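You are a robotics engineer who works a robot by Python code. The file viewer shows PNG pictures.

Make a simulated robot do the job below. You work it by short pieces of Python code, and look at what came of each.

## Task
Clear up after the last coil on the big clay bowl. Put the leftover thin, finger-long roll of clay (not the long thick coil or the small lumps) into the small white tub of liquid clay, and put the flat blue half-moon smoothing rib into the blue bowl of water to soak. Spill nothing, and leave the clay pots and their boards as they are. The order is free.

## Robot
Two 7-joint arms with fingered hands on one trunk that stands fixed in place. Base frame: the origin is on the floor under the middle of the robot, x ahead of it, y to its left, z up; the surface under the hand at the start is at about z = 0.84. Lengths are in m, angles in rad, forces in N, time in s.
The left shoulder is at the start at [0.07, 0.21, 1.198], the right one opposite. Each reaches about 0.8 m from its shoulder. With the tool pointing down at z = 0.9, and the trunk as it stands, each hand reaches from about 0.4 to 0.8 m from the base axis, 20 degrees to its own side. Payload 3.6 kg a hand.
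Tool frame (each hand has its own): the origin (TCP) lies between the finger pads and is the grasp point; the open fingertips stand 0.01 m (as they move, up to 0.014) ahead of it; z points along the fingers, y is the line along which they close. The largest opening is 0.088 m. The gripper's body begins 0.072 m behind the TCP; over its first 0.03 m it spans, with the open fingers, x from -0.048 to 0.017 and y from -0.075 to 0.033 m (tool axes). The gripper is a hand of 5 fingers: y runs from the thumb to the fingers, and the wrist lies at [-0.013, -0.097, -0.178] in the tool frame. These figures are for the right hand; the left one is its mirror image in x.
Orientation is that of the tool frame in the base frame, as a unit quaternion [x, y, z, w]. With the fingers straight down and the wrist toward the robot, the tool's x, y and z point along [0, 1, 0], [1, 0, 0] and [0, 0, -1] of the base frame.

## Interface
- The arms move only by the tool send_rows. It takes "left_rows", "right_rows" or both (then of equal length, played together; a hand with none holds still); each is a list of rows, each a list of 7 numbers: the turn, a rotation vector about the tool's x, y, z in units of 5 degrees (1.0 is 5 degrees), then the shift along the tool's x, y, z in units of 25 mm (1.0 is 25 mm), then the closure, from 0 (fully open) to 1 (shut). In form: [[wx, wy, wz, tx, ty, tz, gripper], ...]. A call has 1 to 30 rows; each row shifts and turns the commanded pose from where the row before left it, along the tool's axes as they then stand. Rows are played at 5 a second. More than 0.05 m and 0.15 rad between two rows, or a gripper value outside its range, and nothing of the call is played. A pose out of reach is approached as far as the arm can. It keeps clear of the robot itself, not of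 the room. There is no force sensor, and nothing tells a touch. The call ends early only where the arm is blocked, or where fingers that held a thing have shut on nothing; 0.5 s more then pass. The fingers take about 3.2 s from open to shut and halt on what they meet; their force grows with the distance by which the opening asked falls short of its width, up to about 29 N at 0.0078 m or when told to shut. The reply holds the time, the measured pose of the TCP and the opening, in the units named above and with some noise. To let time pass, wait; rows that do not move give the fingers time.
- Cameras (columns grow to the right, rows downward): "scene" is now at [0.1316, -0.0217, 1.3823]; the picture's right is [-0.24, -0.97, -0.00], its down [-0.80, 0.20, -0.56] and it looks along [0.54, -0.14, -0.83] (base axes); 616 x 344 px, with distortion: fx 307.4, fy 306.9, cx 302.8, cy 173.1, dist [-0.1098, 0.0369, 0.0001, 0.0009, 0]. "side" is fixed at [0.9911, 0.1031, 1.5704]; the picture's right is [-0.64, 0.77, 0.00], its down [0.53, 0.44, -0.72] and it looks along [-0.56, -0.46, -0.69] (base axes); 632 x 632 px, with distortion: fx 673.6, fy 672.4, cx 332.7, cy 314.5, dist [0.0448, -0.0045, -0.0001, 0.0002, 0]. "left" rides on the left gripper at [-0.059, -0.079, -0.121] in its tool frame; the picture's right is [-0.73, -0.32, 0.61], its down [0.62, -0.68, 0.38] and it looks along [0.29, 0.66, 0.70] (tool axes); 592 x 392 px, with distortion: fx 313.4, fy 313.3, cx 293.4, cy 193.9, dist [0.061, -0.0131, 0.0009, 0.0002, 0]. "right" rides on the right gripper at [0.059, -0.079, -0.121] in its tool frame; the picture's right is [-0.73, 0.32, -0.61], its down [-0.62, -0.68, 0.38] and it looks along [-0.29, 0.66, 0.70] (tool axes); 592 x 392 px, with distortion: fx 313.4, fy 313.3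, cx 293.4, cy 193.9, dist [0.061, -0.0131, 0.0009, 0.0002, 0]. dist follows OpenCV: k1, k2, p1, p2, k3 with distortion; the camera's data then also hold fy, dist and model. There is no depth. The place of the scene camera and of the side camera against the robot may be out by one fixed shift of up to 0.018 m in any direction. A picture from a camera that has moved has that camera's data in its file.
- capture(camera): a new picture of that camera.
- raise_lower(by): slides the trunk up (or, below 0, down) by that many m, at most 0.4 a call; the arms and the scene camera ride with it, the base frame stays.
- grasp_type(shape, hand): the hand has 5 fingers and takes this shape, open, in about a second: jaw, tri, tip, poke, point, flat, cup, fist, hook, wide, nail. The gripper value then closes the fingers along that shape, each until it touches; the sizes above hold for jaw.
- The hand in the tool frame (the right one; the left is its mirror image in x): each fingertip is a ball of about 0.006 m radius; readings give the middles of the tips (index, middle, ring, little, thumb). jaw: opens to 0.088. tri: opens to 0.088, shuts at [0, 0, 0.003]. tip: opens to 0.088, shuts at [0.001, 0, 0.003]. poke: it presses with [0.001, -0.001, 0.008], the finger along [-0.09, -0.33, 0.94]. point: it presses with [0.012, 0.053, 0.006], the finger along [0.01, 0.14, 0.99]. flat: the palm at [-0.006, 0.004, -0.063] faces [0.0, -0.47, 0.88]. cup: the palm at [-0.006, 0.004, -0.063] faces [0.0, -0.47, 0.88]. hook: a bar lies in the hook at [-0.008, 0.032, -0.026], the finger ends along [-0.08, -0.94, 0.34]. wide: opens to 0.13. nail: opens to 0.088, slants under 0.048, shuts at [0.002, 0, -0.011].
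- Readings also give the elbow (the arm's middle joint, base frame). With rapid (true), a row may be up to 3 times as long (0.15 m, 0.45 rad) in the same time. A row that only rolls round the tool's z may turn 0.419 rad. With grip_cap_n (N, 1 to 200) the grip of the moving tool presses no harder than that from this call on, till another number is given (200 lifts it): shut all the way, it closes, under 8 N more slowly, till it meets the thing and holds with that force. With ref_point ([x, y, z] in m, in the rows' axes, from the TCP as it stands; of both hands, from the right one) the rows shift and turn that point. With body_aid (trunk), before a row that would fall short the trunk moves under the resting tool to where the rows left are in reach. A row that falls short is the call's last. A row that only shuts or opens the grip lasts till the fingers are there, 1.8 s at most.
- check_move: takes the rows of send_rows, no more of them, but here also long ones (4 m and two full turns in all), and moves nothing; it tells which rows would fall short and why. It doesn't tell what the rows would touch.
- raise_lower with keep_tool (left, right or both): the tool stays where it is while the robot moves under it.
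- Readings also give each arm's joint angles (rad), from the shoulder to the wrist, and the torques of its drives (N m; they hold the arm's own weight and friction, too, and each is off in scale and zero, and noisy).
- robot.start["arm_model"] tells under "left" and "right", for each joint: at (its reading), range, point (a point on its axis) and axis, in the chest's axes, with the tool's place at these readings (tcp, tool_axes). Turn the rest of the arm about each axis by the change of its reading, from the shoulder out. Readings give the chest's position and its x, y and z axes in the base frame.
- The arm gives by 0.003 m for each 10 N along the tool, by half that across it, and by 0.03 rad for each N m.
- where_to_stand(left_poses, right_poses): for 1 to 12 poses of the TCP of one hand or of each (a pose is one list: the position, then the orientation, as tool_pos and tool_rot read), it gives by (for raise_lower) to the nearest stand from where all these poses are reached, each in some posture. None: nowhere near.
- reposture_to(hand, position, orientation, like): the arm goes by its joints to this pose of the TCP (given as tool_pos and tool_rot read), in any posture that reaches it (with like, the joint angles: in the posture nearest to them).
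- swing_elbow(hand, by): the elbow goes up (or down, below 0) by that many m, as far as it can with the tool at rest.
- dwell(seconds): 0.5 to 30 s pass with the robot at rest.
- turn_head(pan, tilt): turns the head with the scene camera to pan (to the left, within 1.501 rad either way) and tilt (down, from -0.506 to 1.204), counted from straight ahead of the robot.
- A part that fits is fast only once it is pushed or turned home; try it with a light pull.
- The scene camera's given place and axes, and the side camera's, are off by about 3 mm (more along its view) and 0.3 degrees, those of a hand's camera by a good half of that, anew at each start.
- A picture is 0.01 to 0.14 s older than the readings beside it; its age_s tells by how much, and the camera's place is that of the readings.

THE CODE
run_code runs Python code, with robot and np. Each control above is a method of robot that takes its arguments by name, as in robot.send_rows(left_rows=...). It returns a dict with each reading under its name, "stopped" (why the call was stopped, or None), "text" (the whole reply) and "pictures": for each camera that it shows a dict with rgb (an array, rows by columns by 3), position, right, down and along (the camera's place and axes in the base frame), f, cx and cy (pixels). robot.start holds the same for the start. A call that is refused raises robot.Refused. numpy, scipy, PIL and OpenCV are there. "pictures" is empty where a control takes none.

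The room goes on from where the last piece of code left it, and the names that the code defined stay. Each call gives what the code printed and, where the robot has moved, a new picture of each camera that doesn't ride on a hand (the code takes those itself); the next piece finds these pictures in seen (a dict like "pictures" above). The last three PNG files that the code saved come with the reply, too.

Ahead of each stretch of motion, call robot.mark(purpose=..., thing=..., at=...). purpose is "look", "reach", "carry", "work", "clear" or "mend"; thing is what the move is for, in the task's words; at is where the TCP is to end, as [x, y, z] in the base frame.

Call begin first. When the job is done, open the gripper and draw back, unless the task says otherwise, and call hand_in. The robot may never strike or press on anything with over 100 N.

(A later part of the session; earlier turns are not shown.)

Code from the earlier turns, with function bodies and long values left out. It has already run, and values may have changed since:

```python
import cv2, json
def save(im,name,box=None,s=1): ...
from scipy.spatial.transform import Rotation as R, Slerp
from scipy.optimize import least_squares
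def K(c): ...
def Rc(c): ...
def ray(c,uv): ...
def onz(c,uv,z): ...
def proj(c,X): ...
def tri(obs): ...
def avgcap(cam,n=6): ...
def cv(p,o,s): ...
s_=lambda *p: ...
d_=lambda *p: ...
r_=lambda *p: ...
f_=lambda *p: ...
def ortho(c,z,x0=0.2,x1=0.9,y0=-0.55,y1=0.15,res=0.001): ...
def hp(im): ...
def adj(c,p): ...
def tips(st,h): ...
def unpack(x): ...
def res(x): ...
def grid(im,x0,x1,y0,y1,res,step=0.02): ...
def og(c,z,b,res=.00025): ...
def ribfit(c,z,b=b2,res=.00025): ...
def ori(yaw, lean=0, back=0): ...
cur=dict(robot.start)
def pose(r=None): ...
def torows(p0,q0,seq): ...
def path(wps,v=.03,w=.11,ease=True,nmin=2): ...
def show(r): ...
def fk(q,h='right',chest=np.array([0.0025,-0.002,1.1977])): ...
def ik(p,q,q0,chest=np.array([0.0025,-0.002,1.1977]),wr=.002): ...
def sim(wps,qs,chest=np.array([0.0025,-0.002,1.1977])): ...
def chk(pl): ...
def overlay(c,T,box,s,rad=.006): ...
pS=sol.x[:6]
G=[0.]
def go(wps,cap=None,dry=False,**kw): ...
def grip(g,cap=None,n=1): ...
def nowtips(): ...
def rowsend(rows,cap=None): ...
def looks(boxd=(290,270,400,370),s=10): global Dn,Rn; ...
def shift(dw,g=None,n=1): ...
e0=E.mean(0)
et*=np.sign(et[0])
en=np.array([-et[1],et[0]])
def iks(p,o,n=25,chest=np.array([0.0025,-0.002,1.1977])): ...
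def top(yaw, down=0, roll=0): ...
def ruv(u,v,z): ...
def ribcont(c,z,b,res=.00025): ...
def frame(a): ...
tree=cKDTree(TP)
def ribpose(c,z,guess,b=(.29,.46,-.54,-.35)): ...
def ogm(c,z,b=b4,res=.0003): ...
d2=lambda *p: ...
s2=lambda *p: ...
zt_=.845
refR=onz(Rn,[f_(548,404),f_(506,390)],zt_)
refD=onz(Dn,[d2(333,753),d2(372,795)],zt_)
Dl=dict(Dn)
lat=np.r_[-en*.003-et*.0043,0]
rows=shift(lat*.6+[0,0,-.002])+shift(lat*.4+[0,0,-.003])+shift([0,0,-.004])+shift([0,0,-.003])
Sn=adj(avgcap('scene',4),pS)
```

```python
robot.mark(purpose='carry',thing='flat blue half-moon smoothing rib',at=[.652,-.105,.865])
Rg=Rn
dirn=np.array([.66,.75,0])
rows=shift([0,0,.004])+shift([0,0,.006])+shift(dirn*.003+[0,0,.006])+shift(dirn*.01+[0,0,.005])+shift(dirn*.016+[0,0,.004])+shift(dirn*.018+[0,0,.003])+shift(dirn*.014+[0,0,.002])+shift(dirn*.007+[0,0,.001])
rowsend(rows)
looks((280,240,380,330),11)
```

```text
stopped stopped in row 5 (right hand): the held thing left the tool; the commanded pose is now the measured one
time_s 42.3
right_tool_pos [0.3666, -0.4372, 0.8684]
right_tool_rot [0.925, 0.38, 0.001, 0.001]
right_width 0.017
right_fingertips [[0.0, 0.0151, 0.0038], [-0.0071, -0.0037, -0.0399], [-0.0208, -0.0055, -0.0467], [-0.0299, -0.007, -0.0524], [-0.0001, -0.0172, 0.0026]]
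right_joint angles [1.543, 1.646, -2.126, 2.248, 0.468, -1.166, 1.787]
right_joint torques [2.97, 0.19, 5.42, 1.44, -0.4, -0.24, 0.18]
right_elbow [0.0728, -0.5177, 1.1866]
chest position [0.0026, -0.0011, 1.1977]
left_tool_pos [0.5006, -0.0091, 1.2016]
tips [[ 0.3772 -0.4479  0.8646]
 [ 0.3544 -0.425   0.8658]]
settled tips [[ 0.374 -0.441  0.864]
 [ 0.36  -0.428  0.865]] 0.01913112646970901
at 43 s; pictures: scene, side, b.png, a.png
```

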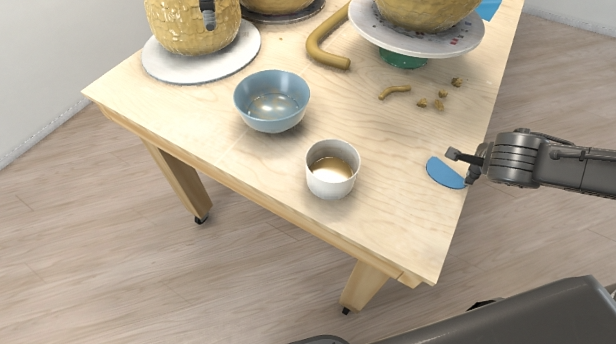

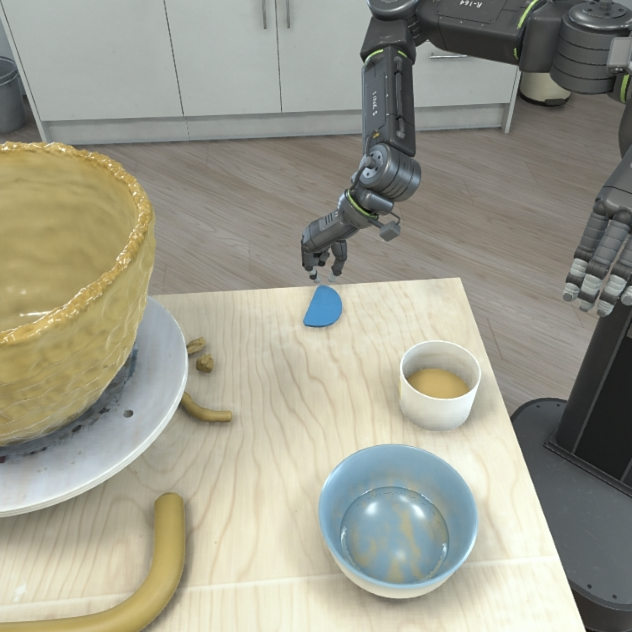

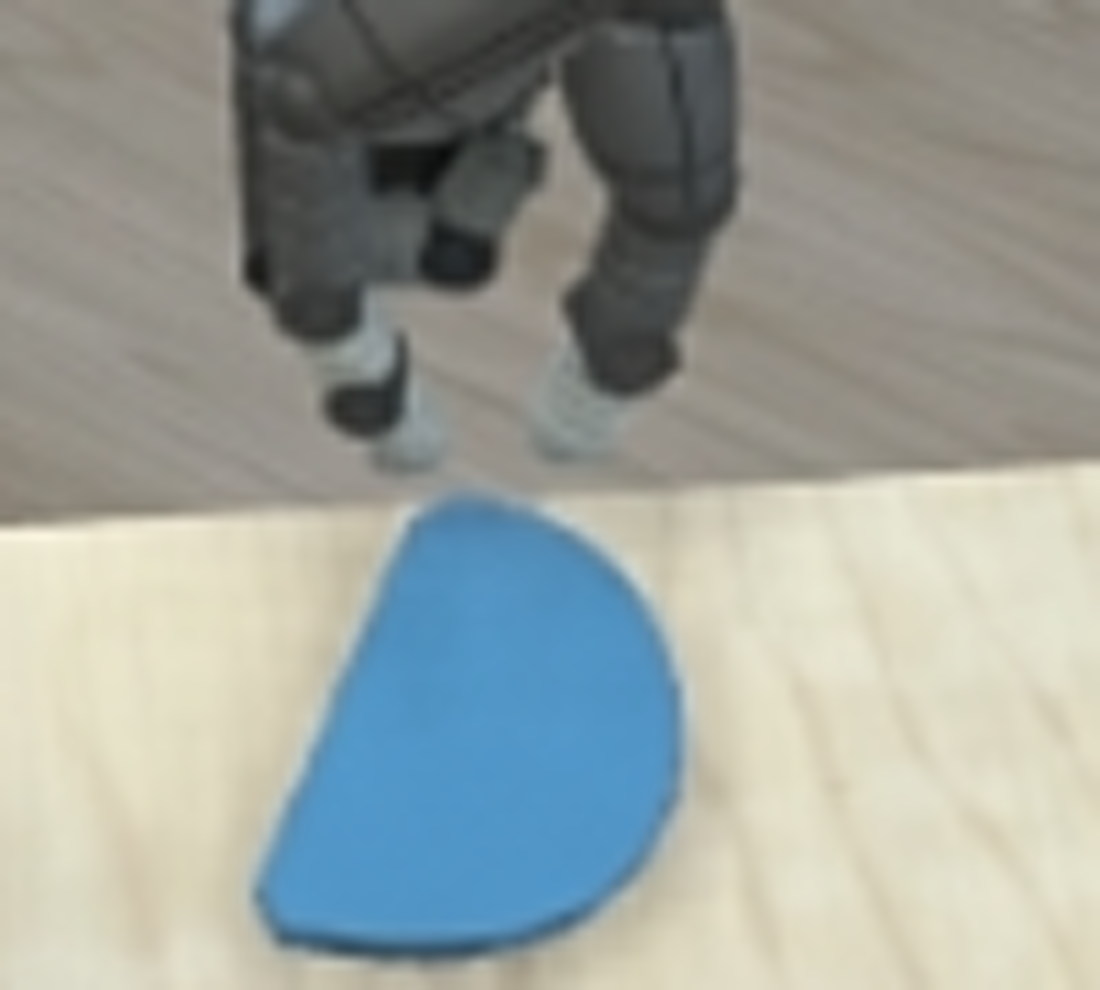

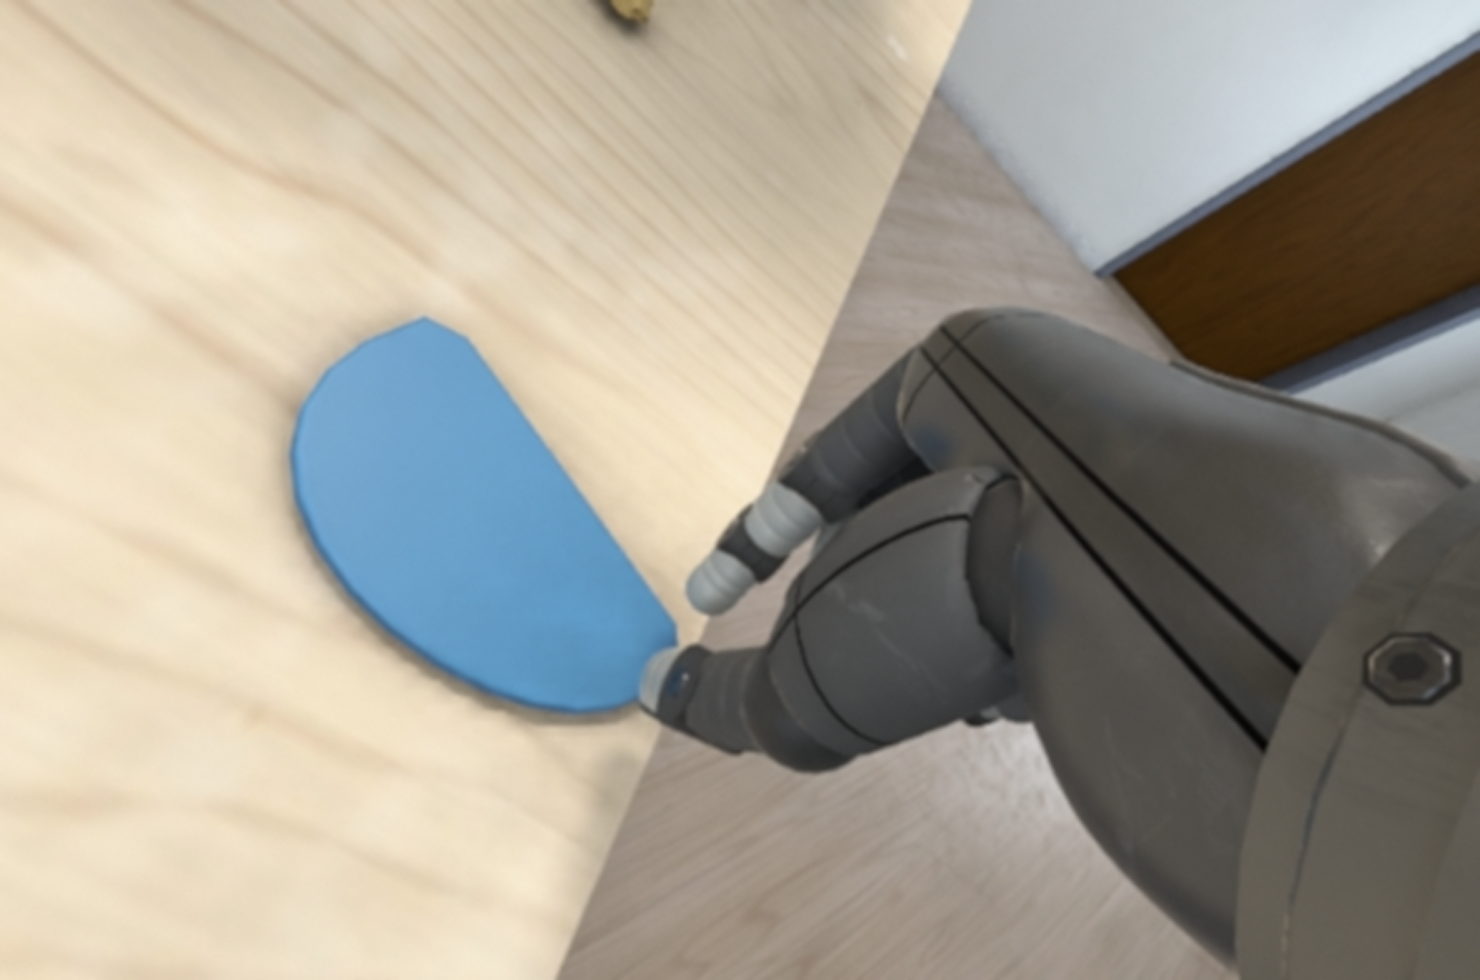

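```python
b5=(.32,.48,-.50,-.33)
for nm,c,z in (('R',Rn,.845),('D',Dn,.8435)):
    pts,_=ribcont(c,z,b5)
    s=least_squares(lambda x:tree.query((pts-x[:2])@frame(x[2]).T)[0],[*pts.mean(0),np.radians(-66)],loss='soft_l1',f_scale=.0005,diff_step=1e-3)
    print(nm,s.x[:2],np.degrees(s.x[2]),(s.x[:2]-e0)@en,(s.x[:2]-e0)@et,np.median(s.fun))
    if nm=='R': xr=s.x
print('edge R',(onz(Rn,[f_(770,478),f_(706,625),f_(655,745),f_(590,897)],.841)[:,:2]-e0)@en)
p,q=pose();qs=np.array(cur['right_joint angles'])
g=np.r_[e0-en*.012+et*.022,.843];print(g)
for yaw,dn in ((35,8),(45,8),(40,0)):
    o=top(yaw,dn);pre=g-o.apply([0,0,.045]);qq=ori(-60,4)
    m=Slerp([0,1],R.concatenate([qq,o]))
    ob=ori(10,0,32);m2=Slerp([0,1],R.concatenate([o,ob]))
    pl=[([.44,-.40,.865],ori(-69,4),.5),([.44,-.40,.852],ori(-69,4),.5),([.41,-.43,.852],qq,.5),([.41,-.43,.87],qq,.5),([.335,-.495,.88],m(.5),.5),(pre,o,.5),(g,o,.5),(g+[0,0,.07],o,.5)]
    plb=[([.46,-.36,.94],m2(.3),1),([.56,-.24,1.0],m2(.7),1),([.64,-.1,1.],ob,1),([.64,-.09,.905],ob,1)]
    pla=[([.46,-.36,.94],top(30,25),1),([.56,-.24,1.0],top(25,40),1),([.64,-.1,.99],top(20,50),1),([.64,-.09,.905],top(20,50),1)]
    print(yaw,dn,m2(.5).as_matrix().T.round(2).tolist());sim([(p,q,.5)]+pl+plb,qs);chk(pl+plb);chk(pl+pla)
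```

```text
R [ 0.4027 -0.4079] -64.84180641432873 0.05876125477062146 0.012422179297966789 0.00039775948131296195
D [ 0.398  -0.4083] -64.2068901761395 0.055136658522913884 0.009427171440891986 0.0008390563328087791
edge R [0.0024 0.0026 0.0025 0.0025]
[ 0.3594 -0.4647  0.843 ]
35 8 [[0.63, 0.26, 0.73], [0.63, -0.72, -0.29], [0.45, 0.64, -0.62]]
[ 0.44  -0.4    0.865] [ 1.76  1.1  -2.34  1.96  0.88 -1.41  2.25] 0.0 elbow [ 0.23 -0.47  1.21] wrist [ 0.41 -0.31  1.04]
[ 0.44  -0.4    0.852] [ 1.73  1.08 -2.35  1.94  0.87 -1.39  2.28] 0.0 elbow [ 0.23 -0.47  1.2 ] wrist [ 0.41 -0.31  1.03]
[ 0.41  -0.43   0.852] [ 1.79  1.28 -2.42  2.04  0.69 -1.31  2.1 ] 0.0 elbow [ 0.18 -0.5   1.2 ] wrist [ 0.36 -0.35  1.03]
[ 0.41 -0.43  0.87] [ 1.83  1.32 -2.4   2.08  0.71 -1.35  2.05] 0.0 elbow [ 0.17 -0.5   1.2 ] wrist [ 0.36 -0.35  1.05]
[ 0.335 -0.495  0.88 ] [ 1.97  1.98 -2.24  1.92  1.31 -1.08  1.79] 0.0 elbow [-0.02 -0.5   1.14] wrist [ 0.27 -0.52  1.07]
[ 0.3229 -0.4902  0.8493] [ 2.24  2.31 -2.45  1.68  1.89 -0.96  1.81] 0.0 elbow [-0.07 -0.45  1.06] wrist [ 0.18 -0.57  0.97]
[ 0.3594 -0.4647  0.843 ] [ 2.37  2.3  -2.57  1.71  1.76 -0.93  1.94] 0.0 elbow [-0.05 -0.45  1.04] wrist [ 0.22 -0.55  0.96]
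[ 0.3594 -0.4647  0.913 ] [ 2.26  2.27 -2.35  1.86  1.77 -1.02  2.09] 0.0 elbow [-0.06 -0.46  1.07] wrist [ 0.22 -0.55  1.03]
[ 0.46 -0.36  0.94] [ 2.2   1.75 -2.57  2.1   1.09 -0.58  2.34] 0.0 elbow [ 0.05 -0.52  1.16] wrist [ 0.32 -0.42  1.07]
[ 0.56 -0.24  1.  ] [ 2.07  1.06 -2.46  2.11  0.32 -0.75  2.5 ] 0.0 elbow [ 0.23 -0.47  1.26] wrist [ 0.4  -0.28  1.12]
[ 0.64 -0.1   1.  ] [ 1.97  0.45 -2.45  1.81  0.12 -0.85  2.23] 0.0 elbow [ 0.34 -0.33  1.29] wrist [ 0.47 -0.14  1.1 ]
[ 0.64  -0.09   0.905] [ 1.71  0.38 -2.44  1.65 -0.06 -0.91  2.33] 0.0 elbow [ 0.36 -0.31  1.22] wrist [ 0.47 -0.13  1.  ]
every row is in reach
right hand would fall short: row 10, 11, 12 (row 10: joint 2, 7 at its end (1 is at the shoulder); short by 0.072 m and 0.122 rad; another posture of the arm reaches the last pose; with body_aid the robot looks for a place from which the rows are in reach)
45 8 [[0.64, 0.34, 0.69], [0.68, -0.67, -0.31], [0.36, 0.66, -0.66]]
[ 0.44  -0.4    0.865] [ 1.76  1.1  -2.34  1.96  0.88 -1.41  2.25] 0.0 elbow [ 0.23 -0.47  1.21] wrist [ 0.41 -0.31  1.04]
[ 0.44  -0.4    0.852] [ 1.73  1.08 -2.35  1.94  0.87 -1.39  2.28] 0.0 elbow [ 0.23 -0.47  1.2 ] wrist [ 0.41 -0.31  1.03]
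[ 0.41  -0.43   0.852] [ 1.79  1.28 -2.42  2.04  0.69 -1.31  2.1 ] 0.0 elbow [ 0.18 -0.5   1.2 ] wrist [ 0.36 -0.35  1.03]
[ 0.41 -0.43  0.87] [ 1.83  1.32 -2.4   2.08  0.71 -1.35  2.05] 0.0 elbow [ 0.17 -0.5   1.2 ] wrist [ 0.36 -0.35  1.05]
[ 0.335 -0.495  0.88 ] [ 1.98  1.95 -2.25  1.88  1.37 -1.11  1.68] 0.0 elbow [-0.01 -0.5   1.14] wrist [ 0.28 -0.53  1.07]
[ 0.3279 -0.4962  0.8493] [ 2.29  2.19 -2.52  1.53  2.01 -1.08  1.6 ] 0.0 elbow [-0.04 -0.47  1.07] wrist [ 0.2  -0.6   0.97]
[ 0.3594 -0.4647  0.843 ] [ 2.54  2.32 -2.57  1.59  1.74 -1.18  1.77] 0.0 elbow [-0.02 -0.45  1.02] wrist [ 0.24 -0.57  0.96]
[ 0.3594 -0.4647  0.913 ] [ 2.44  2.28 -2.38  1.75  1.77 -1.26  1.93] 0.0 elbow [-0.03 -0.46  1.04] wrist [ 0.24 -0.57  1.03]
[ 0.46 -0.36  0.94] [ 2.23  1.71 -2.57  2.02  1.37 -0.61  2.02] 0.0 elbow [ 0.06 -0.52  1.16] wrist [ 0.33 -0.44  1.08]
[ 0.56 -0.24  1.  ] [ 2.06  1.08 -2.41  2.08  0.45 -0.72  2.33] 0.0 elbow [ 0.22 -0.47  1.25] wrist [ 0.41 -0.28  1.13]
[ 0.64 -0.1   1.  ] [ 1.92  0.5  -2.37  1.81  0.13 -0.86  2.14] 0.0 elbow [ 0.34 -0.34  1.27] wrist [ 0.47 -0.14  1.1 ]
[ 0.64  -0.09   0.905] [ 1.66  0.42 -2.36  1.65 -0.07 -0.91  2.26] 0.0 elbow [ 0.36 -0.32  1.2 ] wrist [ 0.47 -0.13  1.  ]
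every row is in reach
right hand would fall short: row 9, 10, 11, 12 (row 9: joint 7 at its end (1 is at the shoulder); short by 0.012 m and 0.035 rad; another posture of the arm reaches the last pose; with body_aid the robot looks for a place from which the rows are in reach)
40 0 [[0.6, 0.28, 0.75], [0.7, -0.64, -0.32], [0.39, 0.72, -0.58]]
[ 0.44  -0.4    0.865] [ 1.76  1.1  -2.34  1.96  0.88 -1.41  2.25] 0.0 elbow [ 0.23 -0.47  1.21] wrist [ 0.41 -0.31  1.04]
[ 0.44  -0.4    0.852] [ 1.73  1.08 -2.35  1.94  0.87 -1.39  2.28] 0.0 elbow [ 0.23 -0.47  1.2 ] wrist [ 0.41 -0.31  1.03]
[ 0.41  -0.43   0.852] [ 1.79  1.28 -2.42  2.04  0.69 -1.31  2.1 ] 0.0 elbow [ 0.18 -0.5   1.2 ] wrist [ 0.36 -0.35  1.03]
[ 0.41 -0.43  0.87] [ 1.83  1.32 -2.4   2.08  0.71 -1.35  2.05] 0.0 elbow [ 0.17 -0.5   1.2 ] wrist [ 0.36 -0.35  1.05]
[ 0.335 -0.495  0.88 ] [ 1.99  1.99 -2.25  1.86  1.43 -1.06  1.64] 0.0 elbow [-0.02 -0.5   1.14] wrist [ 0.26 -0.54  1.06]
[ 0.3249 -0.4936  0.843 ] [ 2.35  2.3  -2.54  1.49  2.08 -1.06  1.53] 0.0 elbow [-0.05 -0.45  1.05] wrist [ 0.18 -0.6   0.94]
[ 0.3594 -0.4647  0.843 ] [ 2.51  2.38 -2.57  1.57  1.87 -1.09  1.69] 0.0 elbow [-0.03 -0.43  1.01] wrist [ 0.22 -0.57  0.94]
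[ 0.3594 -0.4647  0.913 ] [ 2.4   2.34 -2.39  1.74  1.89 -1.14  1.87] 0.0 elbow [-0.05 -0.45  1.04] wrist [ 0.22 -0.57  1.01]
[ 0.46 -0.36  0.94] [ 2.17  1.75 -2.57  2.    1.46 -0.45  1.93] 0.0 elbow [ 0.05 -0.52  1.16] wrist [ 0.32 -0.45  1.06]
[ 0.56 -0.24  1.  ] [ 2.03  1.12 -2.39  2.08  0.38 -0.65  2.38] 0.0 elbow [ 0.22 -0.48  1.25] wrist [ 0.41 -0.29  1.12]
[ 0.64 -0.1   1.  ] [ 1.92  0.5  -2.37  1.81  0.13 -0.86  2.14] 0.0 elbow [ 0.34 -0.34  1.27] wrist [ 0.47 -0.14  1.1 ]
[ 0.64  -0.09   0.905] [ 1.66  0.42 -2.37  1.65 -0.07 -0.91  2.26] 0.0 elbow [ 0.36 -0.32  1.2 ] wrist [ 0.47 -0.13  1.  ]
every row is in reach
right hand would fall short: row 9, 10, 11, 12 (row 9: joint 3, 7 at its end (1 is at the shoulder); short by 0.012 m and 0.035 rad; another posture of the arm reaches the last pose; with body_aid the robot looks for a place from which the rows are in reach)
at 43 s; pictures: scene, side
```

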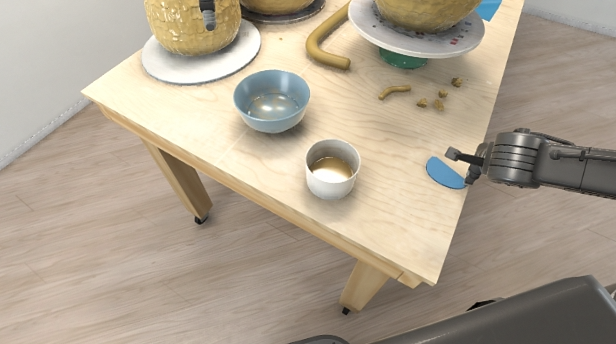

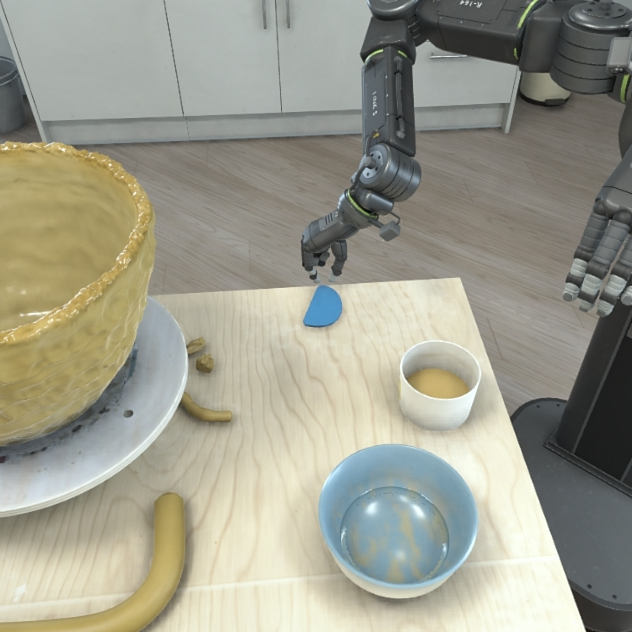

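```python
com0=e0+en*.0575+et*.0107;com1=e0+en*.0175+et*.018
def pushpose(c,a,u=.0326,v=0,z=.8518): return np.r_[c+np.array([u,v])@frame(np.radians(a)),z],ori(a-3.5,3,0),.52
endp=pushpose(com1,-57)
robot.mark(purpose='mend',thing='flat blue half-moon smoothing rib (slide it to the table edge to get a grip)',at=endp[0].tolist())
r=robot.grasp_type(shape='tri',hand='right');cur.update(r);G[0]=0
def cpose():
    # commanded pose, from check_move's fingertips and the reading
    p,q=pose();return p+(nowtips()-tips(cur,'right'))[[2,3]].mean(0),q
p,q=pose();print(p,cpose()[0]);p=(p+cpose()[0])/2
a_=pushpose(com0,-64.5,.042,.003,.864)
seq=path([(p,q,.52),a_],v=.022,w=.1)
seq+=[pushpose(com0,-64.5,.042,.003,z) for z in (.858,.8535)]+[pushpose(com0,-64.5,.040,.0025),pushpose(com0,-64.5,.035,.001)]
seq+=[pushpose(com0+(com1-com0)*s,-64.5+7.5*s) for s in (.08,.24,.42,.6,.77,.91,1)]
rows=torows(p,q,seq);t=robot.check_move(right_rows=rows)['text'];print(len(rows),t)
if t.startswith('every'):
    rowsend(rows,cap=10);looks((270,230,380,330),10)
```

```text
[ 0.3665 -0.4372  0.8684] [ 0.3674 -0.435   0.8677]
17 every row is in reach
right fingertips at the last pose, as now bent (base frame): [[0.435, -0.462, 0.849], [0.423, -0.47, 0.849], [0.386, -0.426, 0.9], [0.377, -0.43, 0.905], [0.38, -0.379, 0.851]]
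stopped None
time_s 48.2
right_tool_pos [0.4068, -0.4224, 0.8521]
right_tool_rot [0.966, 0.256, -0.025, 0.008]
right_width 0.0427
right_fingertips [[0.007, 0.0271, 0.0028], [-0.0087, 0.0287, 0.0033], [-0.0207, -0.0058, -0.0461], [-0.0297, -0.0074, -0.052], [-0.0001, -0.0274, 0.0025]]
right_joint angles [1.684, 1.318, -2.3, 2.084, 0.651, -1.354, 2.117]
right_joint torques [5.77, -0.5, 4.98, 0.45, -0.27, -0.32, 0.13]
right_elbow [0.1703, -0.5019, 1.1897]
chest position [0.0027, -0.0009, 1.1982]
left_tool_pos [0.5003, -0.0091, 1.2017]
tips [[ 0.4262 -0.4426  0.849 ]
 [ 0.393  -0.3987  0.8495]]
settled tips [[ 0.424 -0.443  0.849]
 [ 0.391 -0.398  0.849]] 0.0558032257132148
at 48 s; pictures: scene, side, b.png, a.png
```

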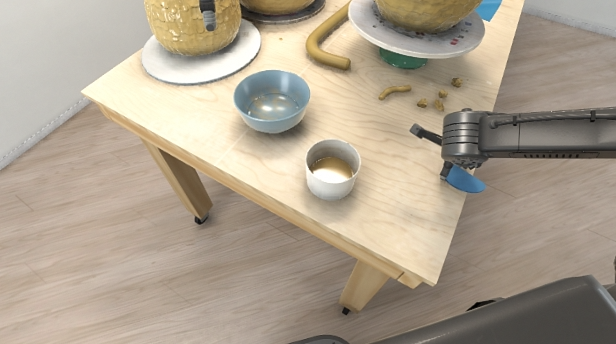

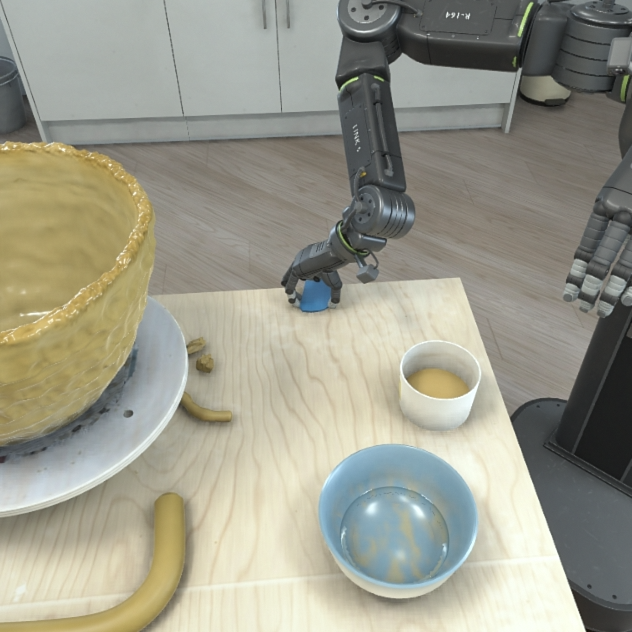

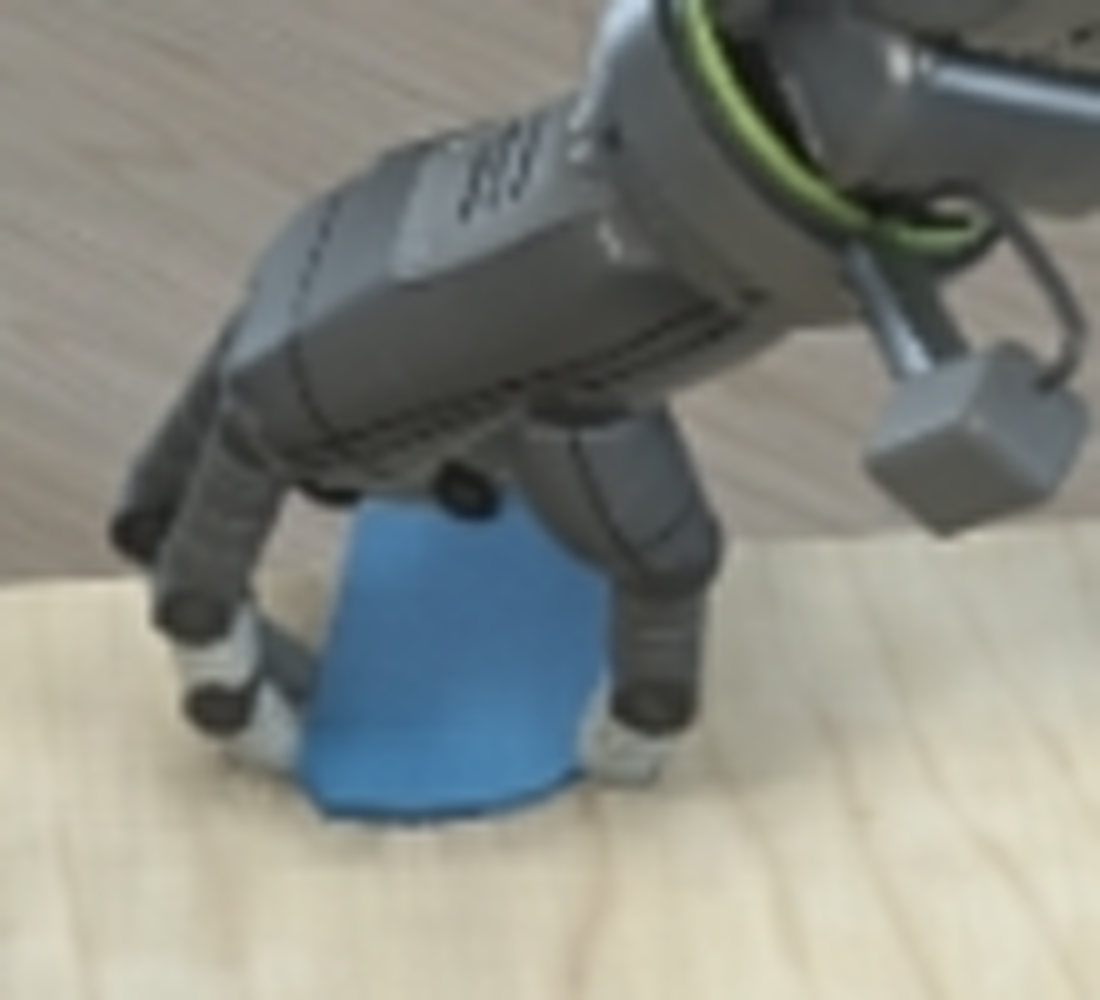

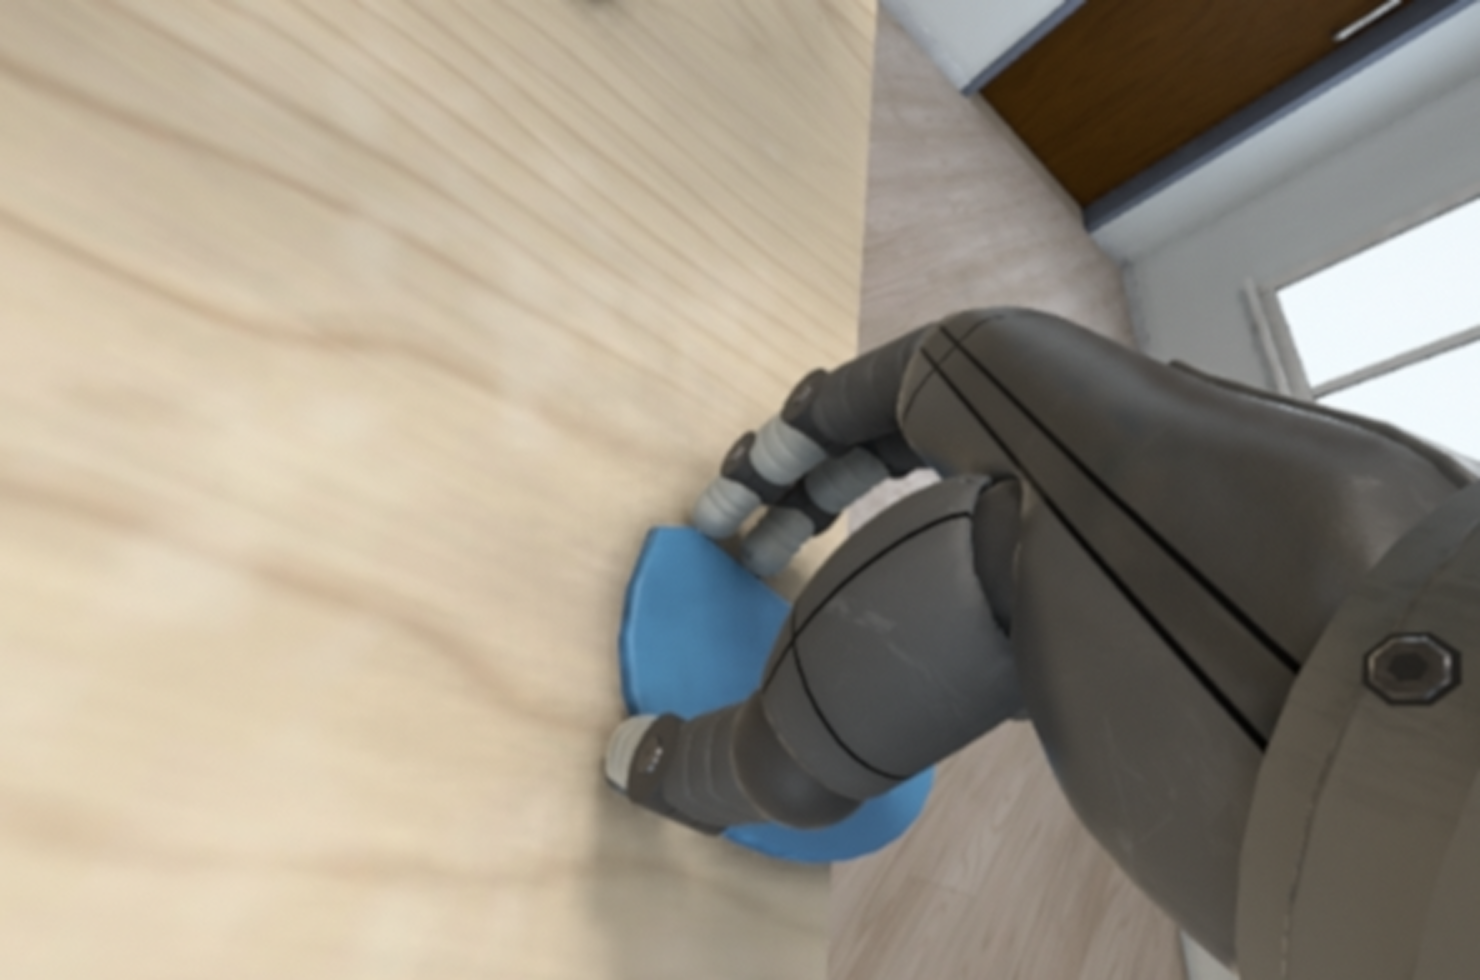

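```python
def handpts(w,shape='tri'):
    y=w/2+.006;H=[]
    xi=.007 if shape=='tri' else 0.
    H+=[(xi,y,.003,.007),(xi,y*.85+.012,-.012,.008),(xi+.002,y*.65+.022,-.032,.009)]
    if shape=='tri': H+=[(-.008,y,.003,.007),(-.008,y*.85+.018,-.01,.008),(-.008,y*.6+.032,-.03,.009)]
    else: H+=[(-.008,.026,-.024,.008),(-.008,.002,-.022,.008)]
    H+=[(0,-y,.003,.008),(0,-y*.75-.015,-.016,.009),(0,-y*.4-.025,-.045,.012),(0,-.035,-.068,.013)]
    H+=[(-.025,.021,-.028,.009),(-.024,-.001,-.029,.008),(-.039,.014,-.036,.008),(-.035,-.003,-.037,.008)]
    for x in (.008,-.008,-.024,-.037):
        d=0 if x>-.02 else (.003 if x>-.03 else .008)
        H+=[(x,.023-d,-.069-d*.7,.011),(x,.003-d*.5,-.084,.012),(x,-.017,-.096,.013),(x*.8,-.04,-.095,.016)]
    H+=[(-.013,-.052,-.118,.037),(-.013,-.097,-.178,.05),(.062,-.086,-.129,.022)]
    return np.array(H)
p,q=pose();H=handpts(.042);im=cv2.resize(Dn['rgb'][170:330,260:440],None,fx=7,fy=7,interpolation=cv2.INTER_CUBIC)
for h in H:
    t=p+q.apply(h[:3]);uv=proj(Dn,t)[0];cv2.circle(im,tuple(((uv-[260,170]+.5)*7).astype(int).tolist()),int(h[3]*673/((t-Dn['position'])@Dn['along'])*7),(255,0,0),1)
save(im,'a.png')
x,e=ribpose(Rn,.845,[.38,-.437,np.radians(-59)]);print(x[:2],np.degrees(x[2]),e,(x[:2]-e0)@en,(x[:2]-e0)@et)
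print('edge R',(onz(Rn,[f_(858,330),f_(830,880),f_(828,970)],.841)[:,:2]-e0)@en)
def tabclear(p,o,w):
    H=handpts(w);W=p+o.apply(H[:,:3]);a=(W[:,:2]-e0)@en-.003;t=(W[:,:2]-e0)@et
    dt=np.hypot(np.clip(-a,0,None),np.clip(W[:,2]-.841,0,None))-H[:,3]
    dr=np.sqrt(np.clip(-a-.038,0,None)**2+np.clip(a-.06,0,None)**2+np.clip(np.abs(t-.02)-.03,0,None)**2+(W[:,2]-.843)**2)-H[:,3]-.002
    return round(dt.min(),3),round(dr.min(),3)
ot=top(40,7);g=np.r_[e0-en*.0125+et*.021,.843];pre=g-ot.apply([0,0,.047])
p=(p+cpose()[0])/2;pa=p-np.r_[en*.005,0];m=Slerp([0,1],R.concatenate([q,ot]))
seq=[(p-np.r_[en*.003,0],q,.52),(pa,q,.52),(pa+np.r_[en*.002,.003],q,.48),(pa+np.r_[en*.002,.013],q,.48)]
seq+=path([(pa+np.r_[en*.002,.013],q,.48),(pa+np.r_[-en*.03,.035],m(.15),.48),(np.r_[e0-en*.045+et*.02,.885],m(.5),.52),(np.r_[e0-en*.068+et*.018,.86],m(.85),.56),(pre,ot,.58)],v=.025,w=.12)
rows=torows(p,q,seq);A=np.array(rows);print(len(rows),np.linalg.norm(A[:,:3],axis=1).max()*.0873)
print([tabclear(a,b_,.046) for a,b_,c in seq])
print(robot.check_move(right_rows=rows)['text'])
```

```text
[ 0.3832 -0.4374] -57.953636023955454 0.0003563727539073941 0.024169918062604802 0.019506023641177282
edge R [0.0032 0.0031 0.0025]
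23 0.11448285739793605
[(np.float64(-0.0), np.float64(-0.004)), (np.float64(-0.0), np.float64(-0.004)), (np.float64(0.003), np.float64(-0.001)), (np.float64(0.013), np.float64(0.009)), (np.float64(0.017), np.float64(0.013)), (np.float64(0.024), np.float64(0.02)), (np.float64(0.03), np.float64(0.026)), (np.float64(0.03), np.float64(0.025)), (np.float64(0.03), np.float64(0.022)), (np.float64(0.034), np.float64(0.02)), (np.float64(0.04), np.float64(0.018)), (np.float64(0.047), np.float64(0.019)), (np.float64(0.053), np.float64(0.02)), (np.float64(0.058), np.float64(0.022)), (np.float64(0.061), np.float64(0.023)), (np.float64(0.064), np.float64(0.025)), (np.float64(0.067), np.float64(0.027)), (np.float64(0.067), np.float64(0.029)), (np.float64(0.067), np.float64(0.03)), (np.float64(0.066), np.float64(0.03)), (np.float64(0.063), np.float64(0.028)), (np.float64(0.058), np.float64(0.026)), (np.float64(0.055), np.float64(0.024))]
every row is in reach
right fingertips at the last pose, as now bent (base frame): [[0.326, -0.499, 0.822], [0.316, -0.488, 0.821], [0.274, -0.507, 0.86], [0.263, -0.503, 0.862], [0.326, -0.49, 0.876]]
at 48 s; pictures: scene, side, a.png
```

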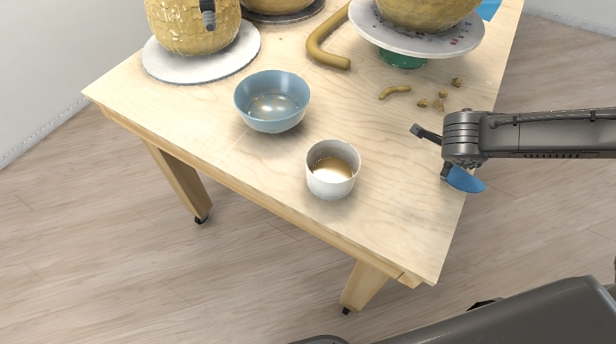

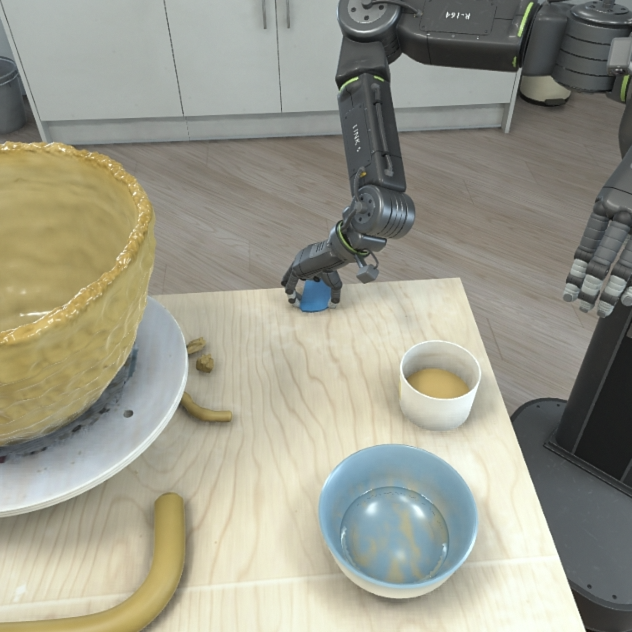

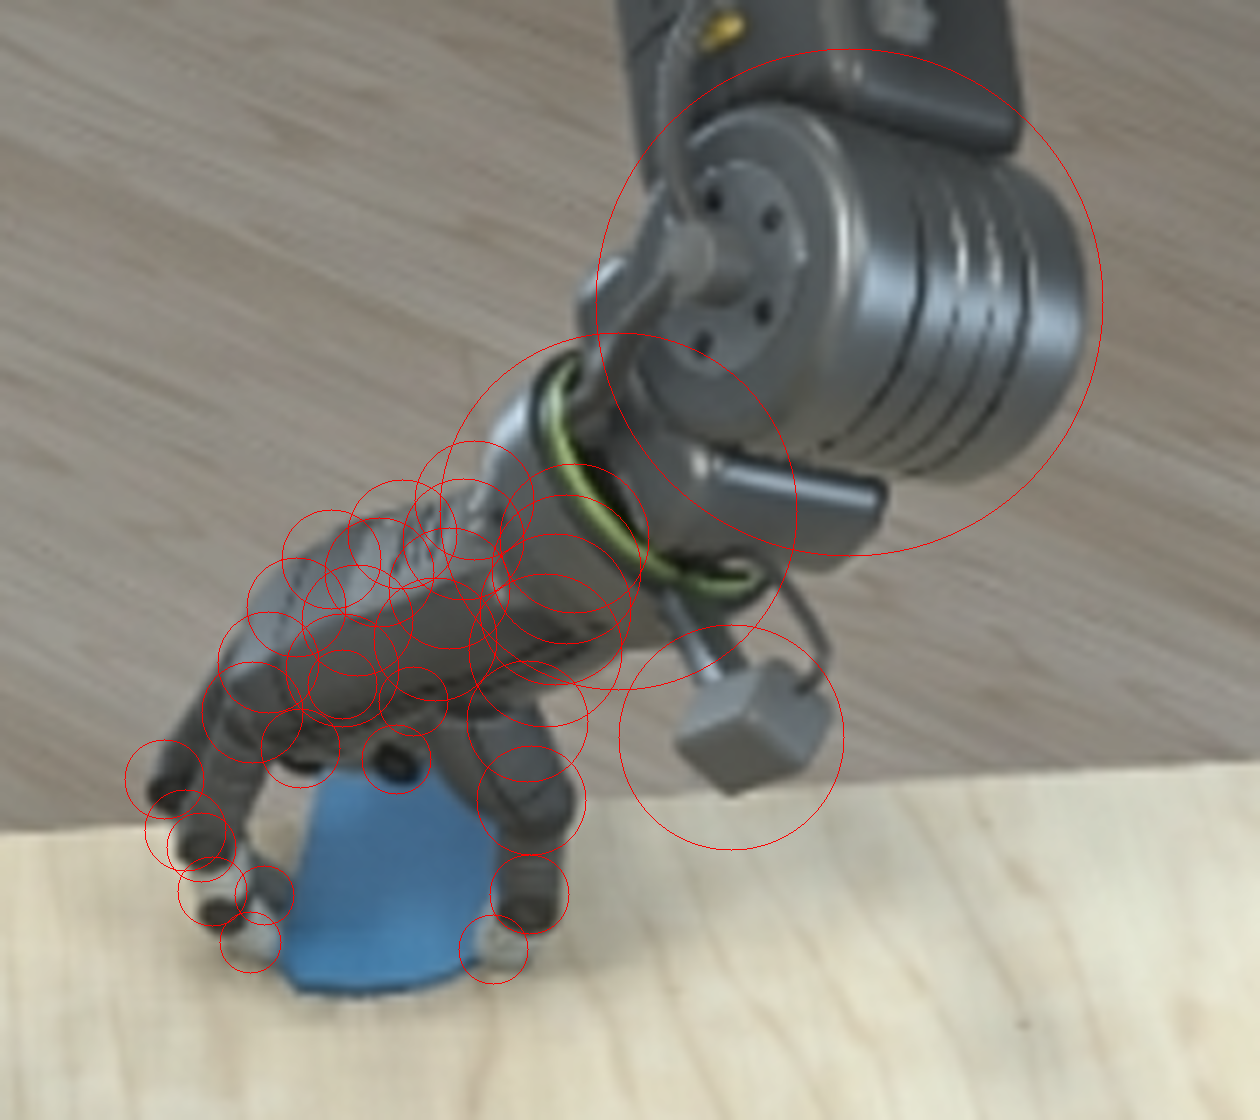

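```python
robot.mark(purpose='reach',thing='flat blue half-moon smoothing rib',at=g.tolist())
rowsend(rows)
looks((260,200,380,320),9)
Sn=adj(avgcap('scene',4),pS);save(Sn['rgb'],'c.png',(430,140,580,260),8)
```

```text
stopped None
time_s 53.3
right_tool_pos [0.3219, -0.4934, 0.8485]
right_tool_rot [0.679, -0.318, 0.28, -0.6]
right_width 0.0378
right_fingertips [[0.0073, 0.0254, 0.0024], [-0.0071, 0.0252, 0.0031], [-0.0207, -0.0058, -0.0461], [-0.0297, -0.0074, -0.052], [0.0002, -0.0264, 0.0025]]
right_joint angles [2.059, 2.114, -2.508, 1.602, 2.224, -0.853, 1.555]
right_joint torques [-0.99, -7.22, 5.8, 1.4, 0.55, -0.03, 0.12]
right_elbow [-0.0448, -0.4826, 1.1106]
chest position [0.0026, -0.002, 1.1978]
left_tool_pos [0.5004, -0.0092, 1.2017]
tips [[ 0.326  -0.4995  0.823 ]
 [ 0.3265 -0.4899  0.8744]]
settled tips [[ 0.326 -0.499  0.824]
 [ 0.326 -0.49   0.874]] 0.0508035431835222
at 53 s; pictures: scene, side, b.png, a.png, c.png
```

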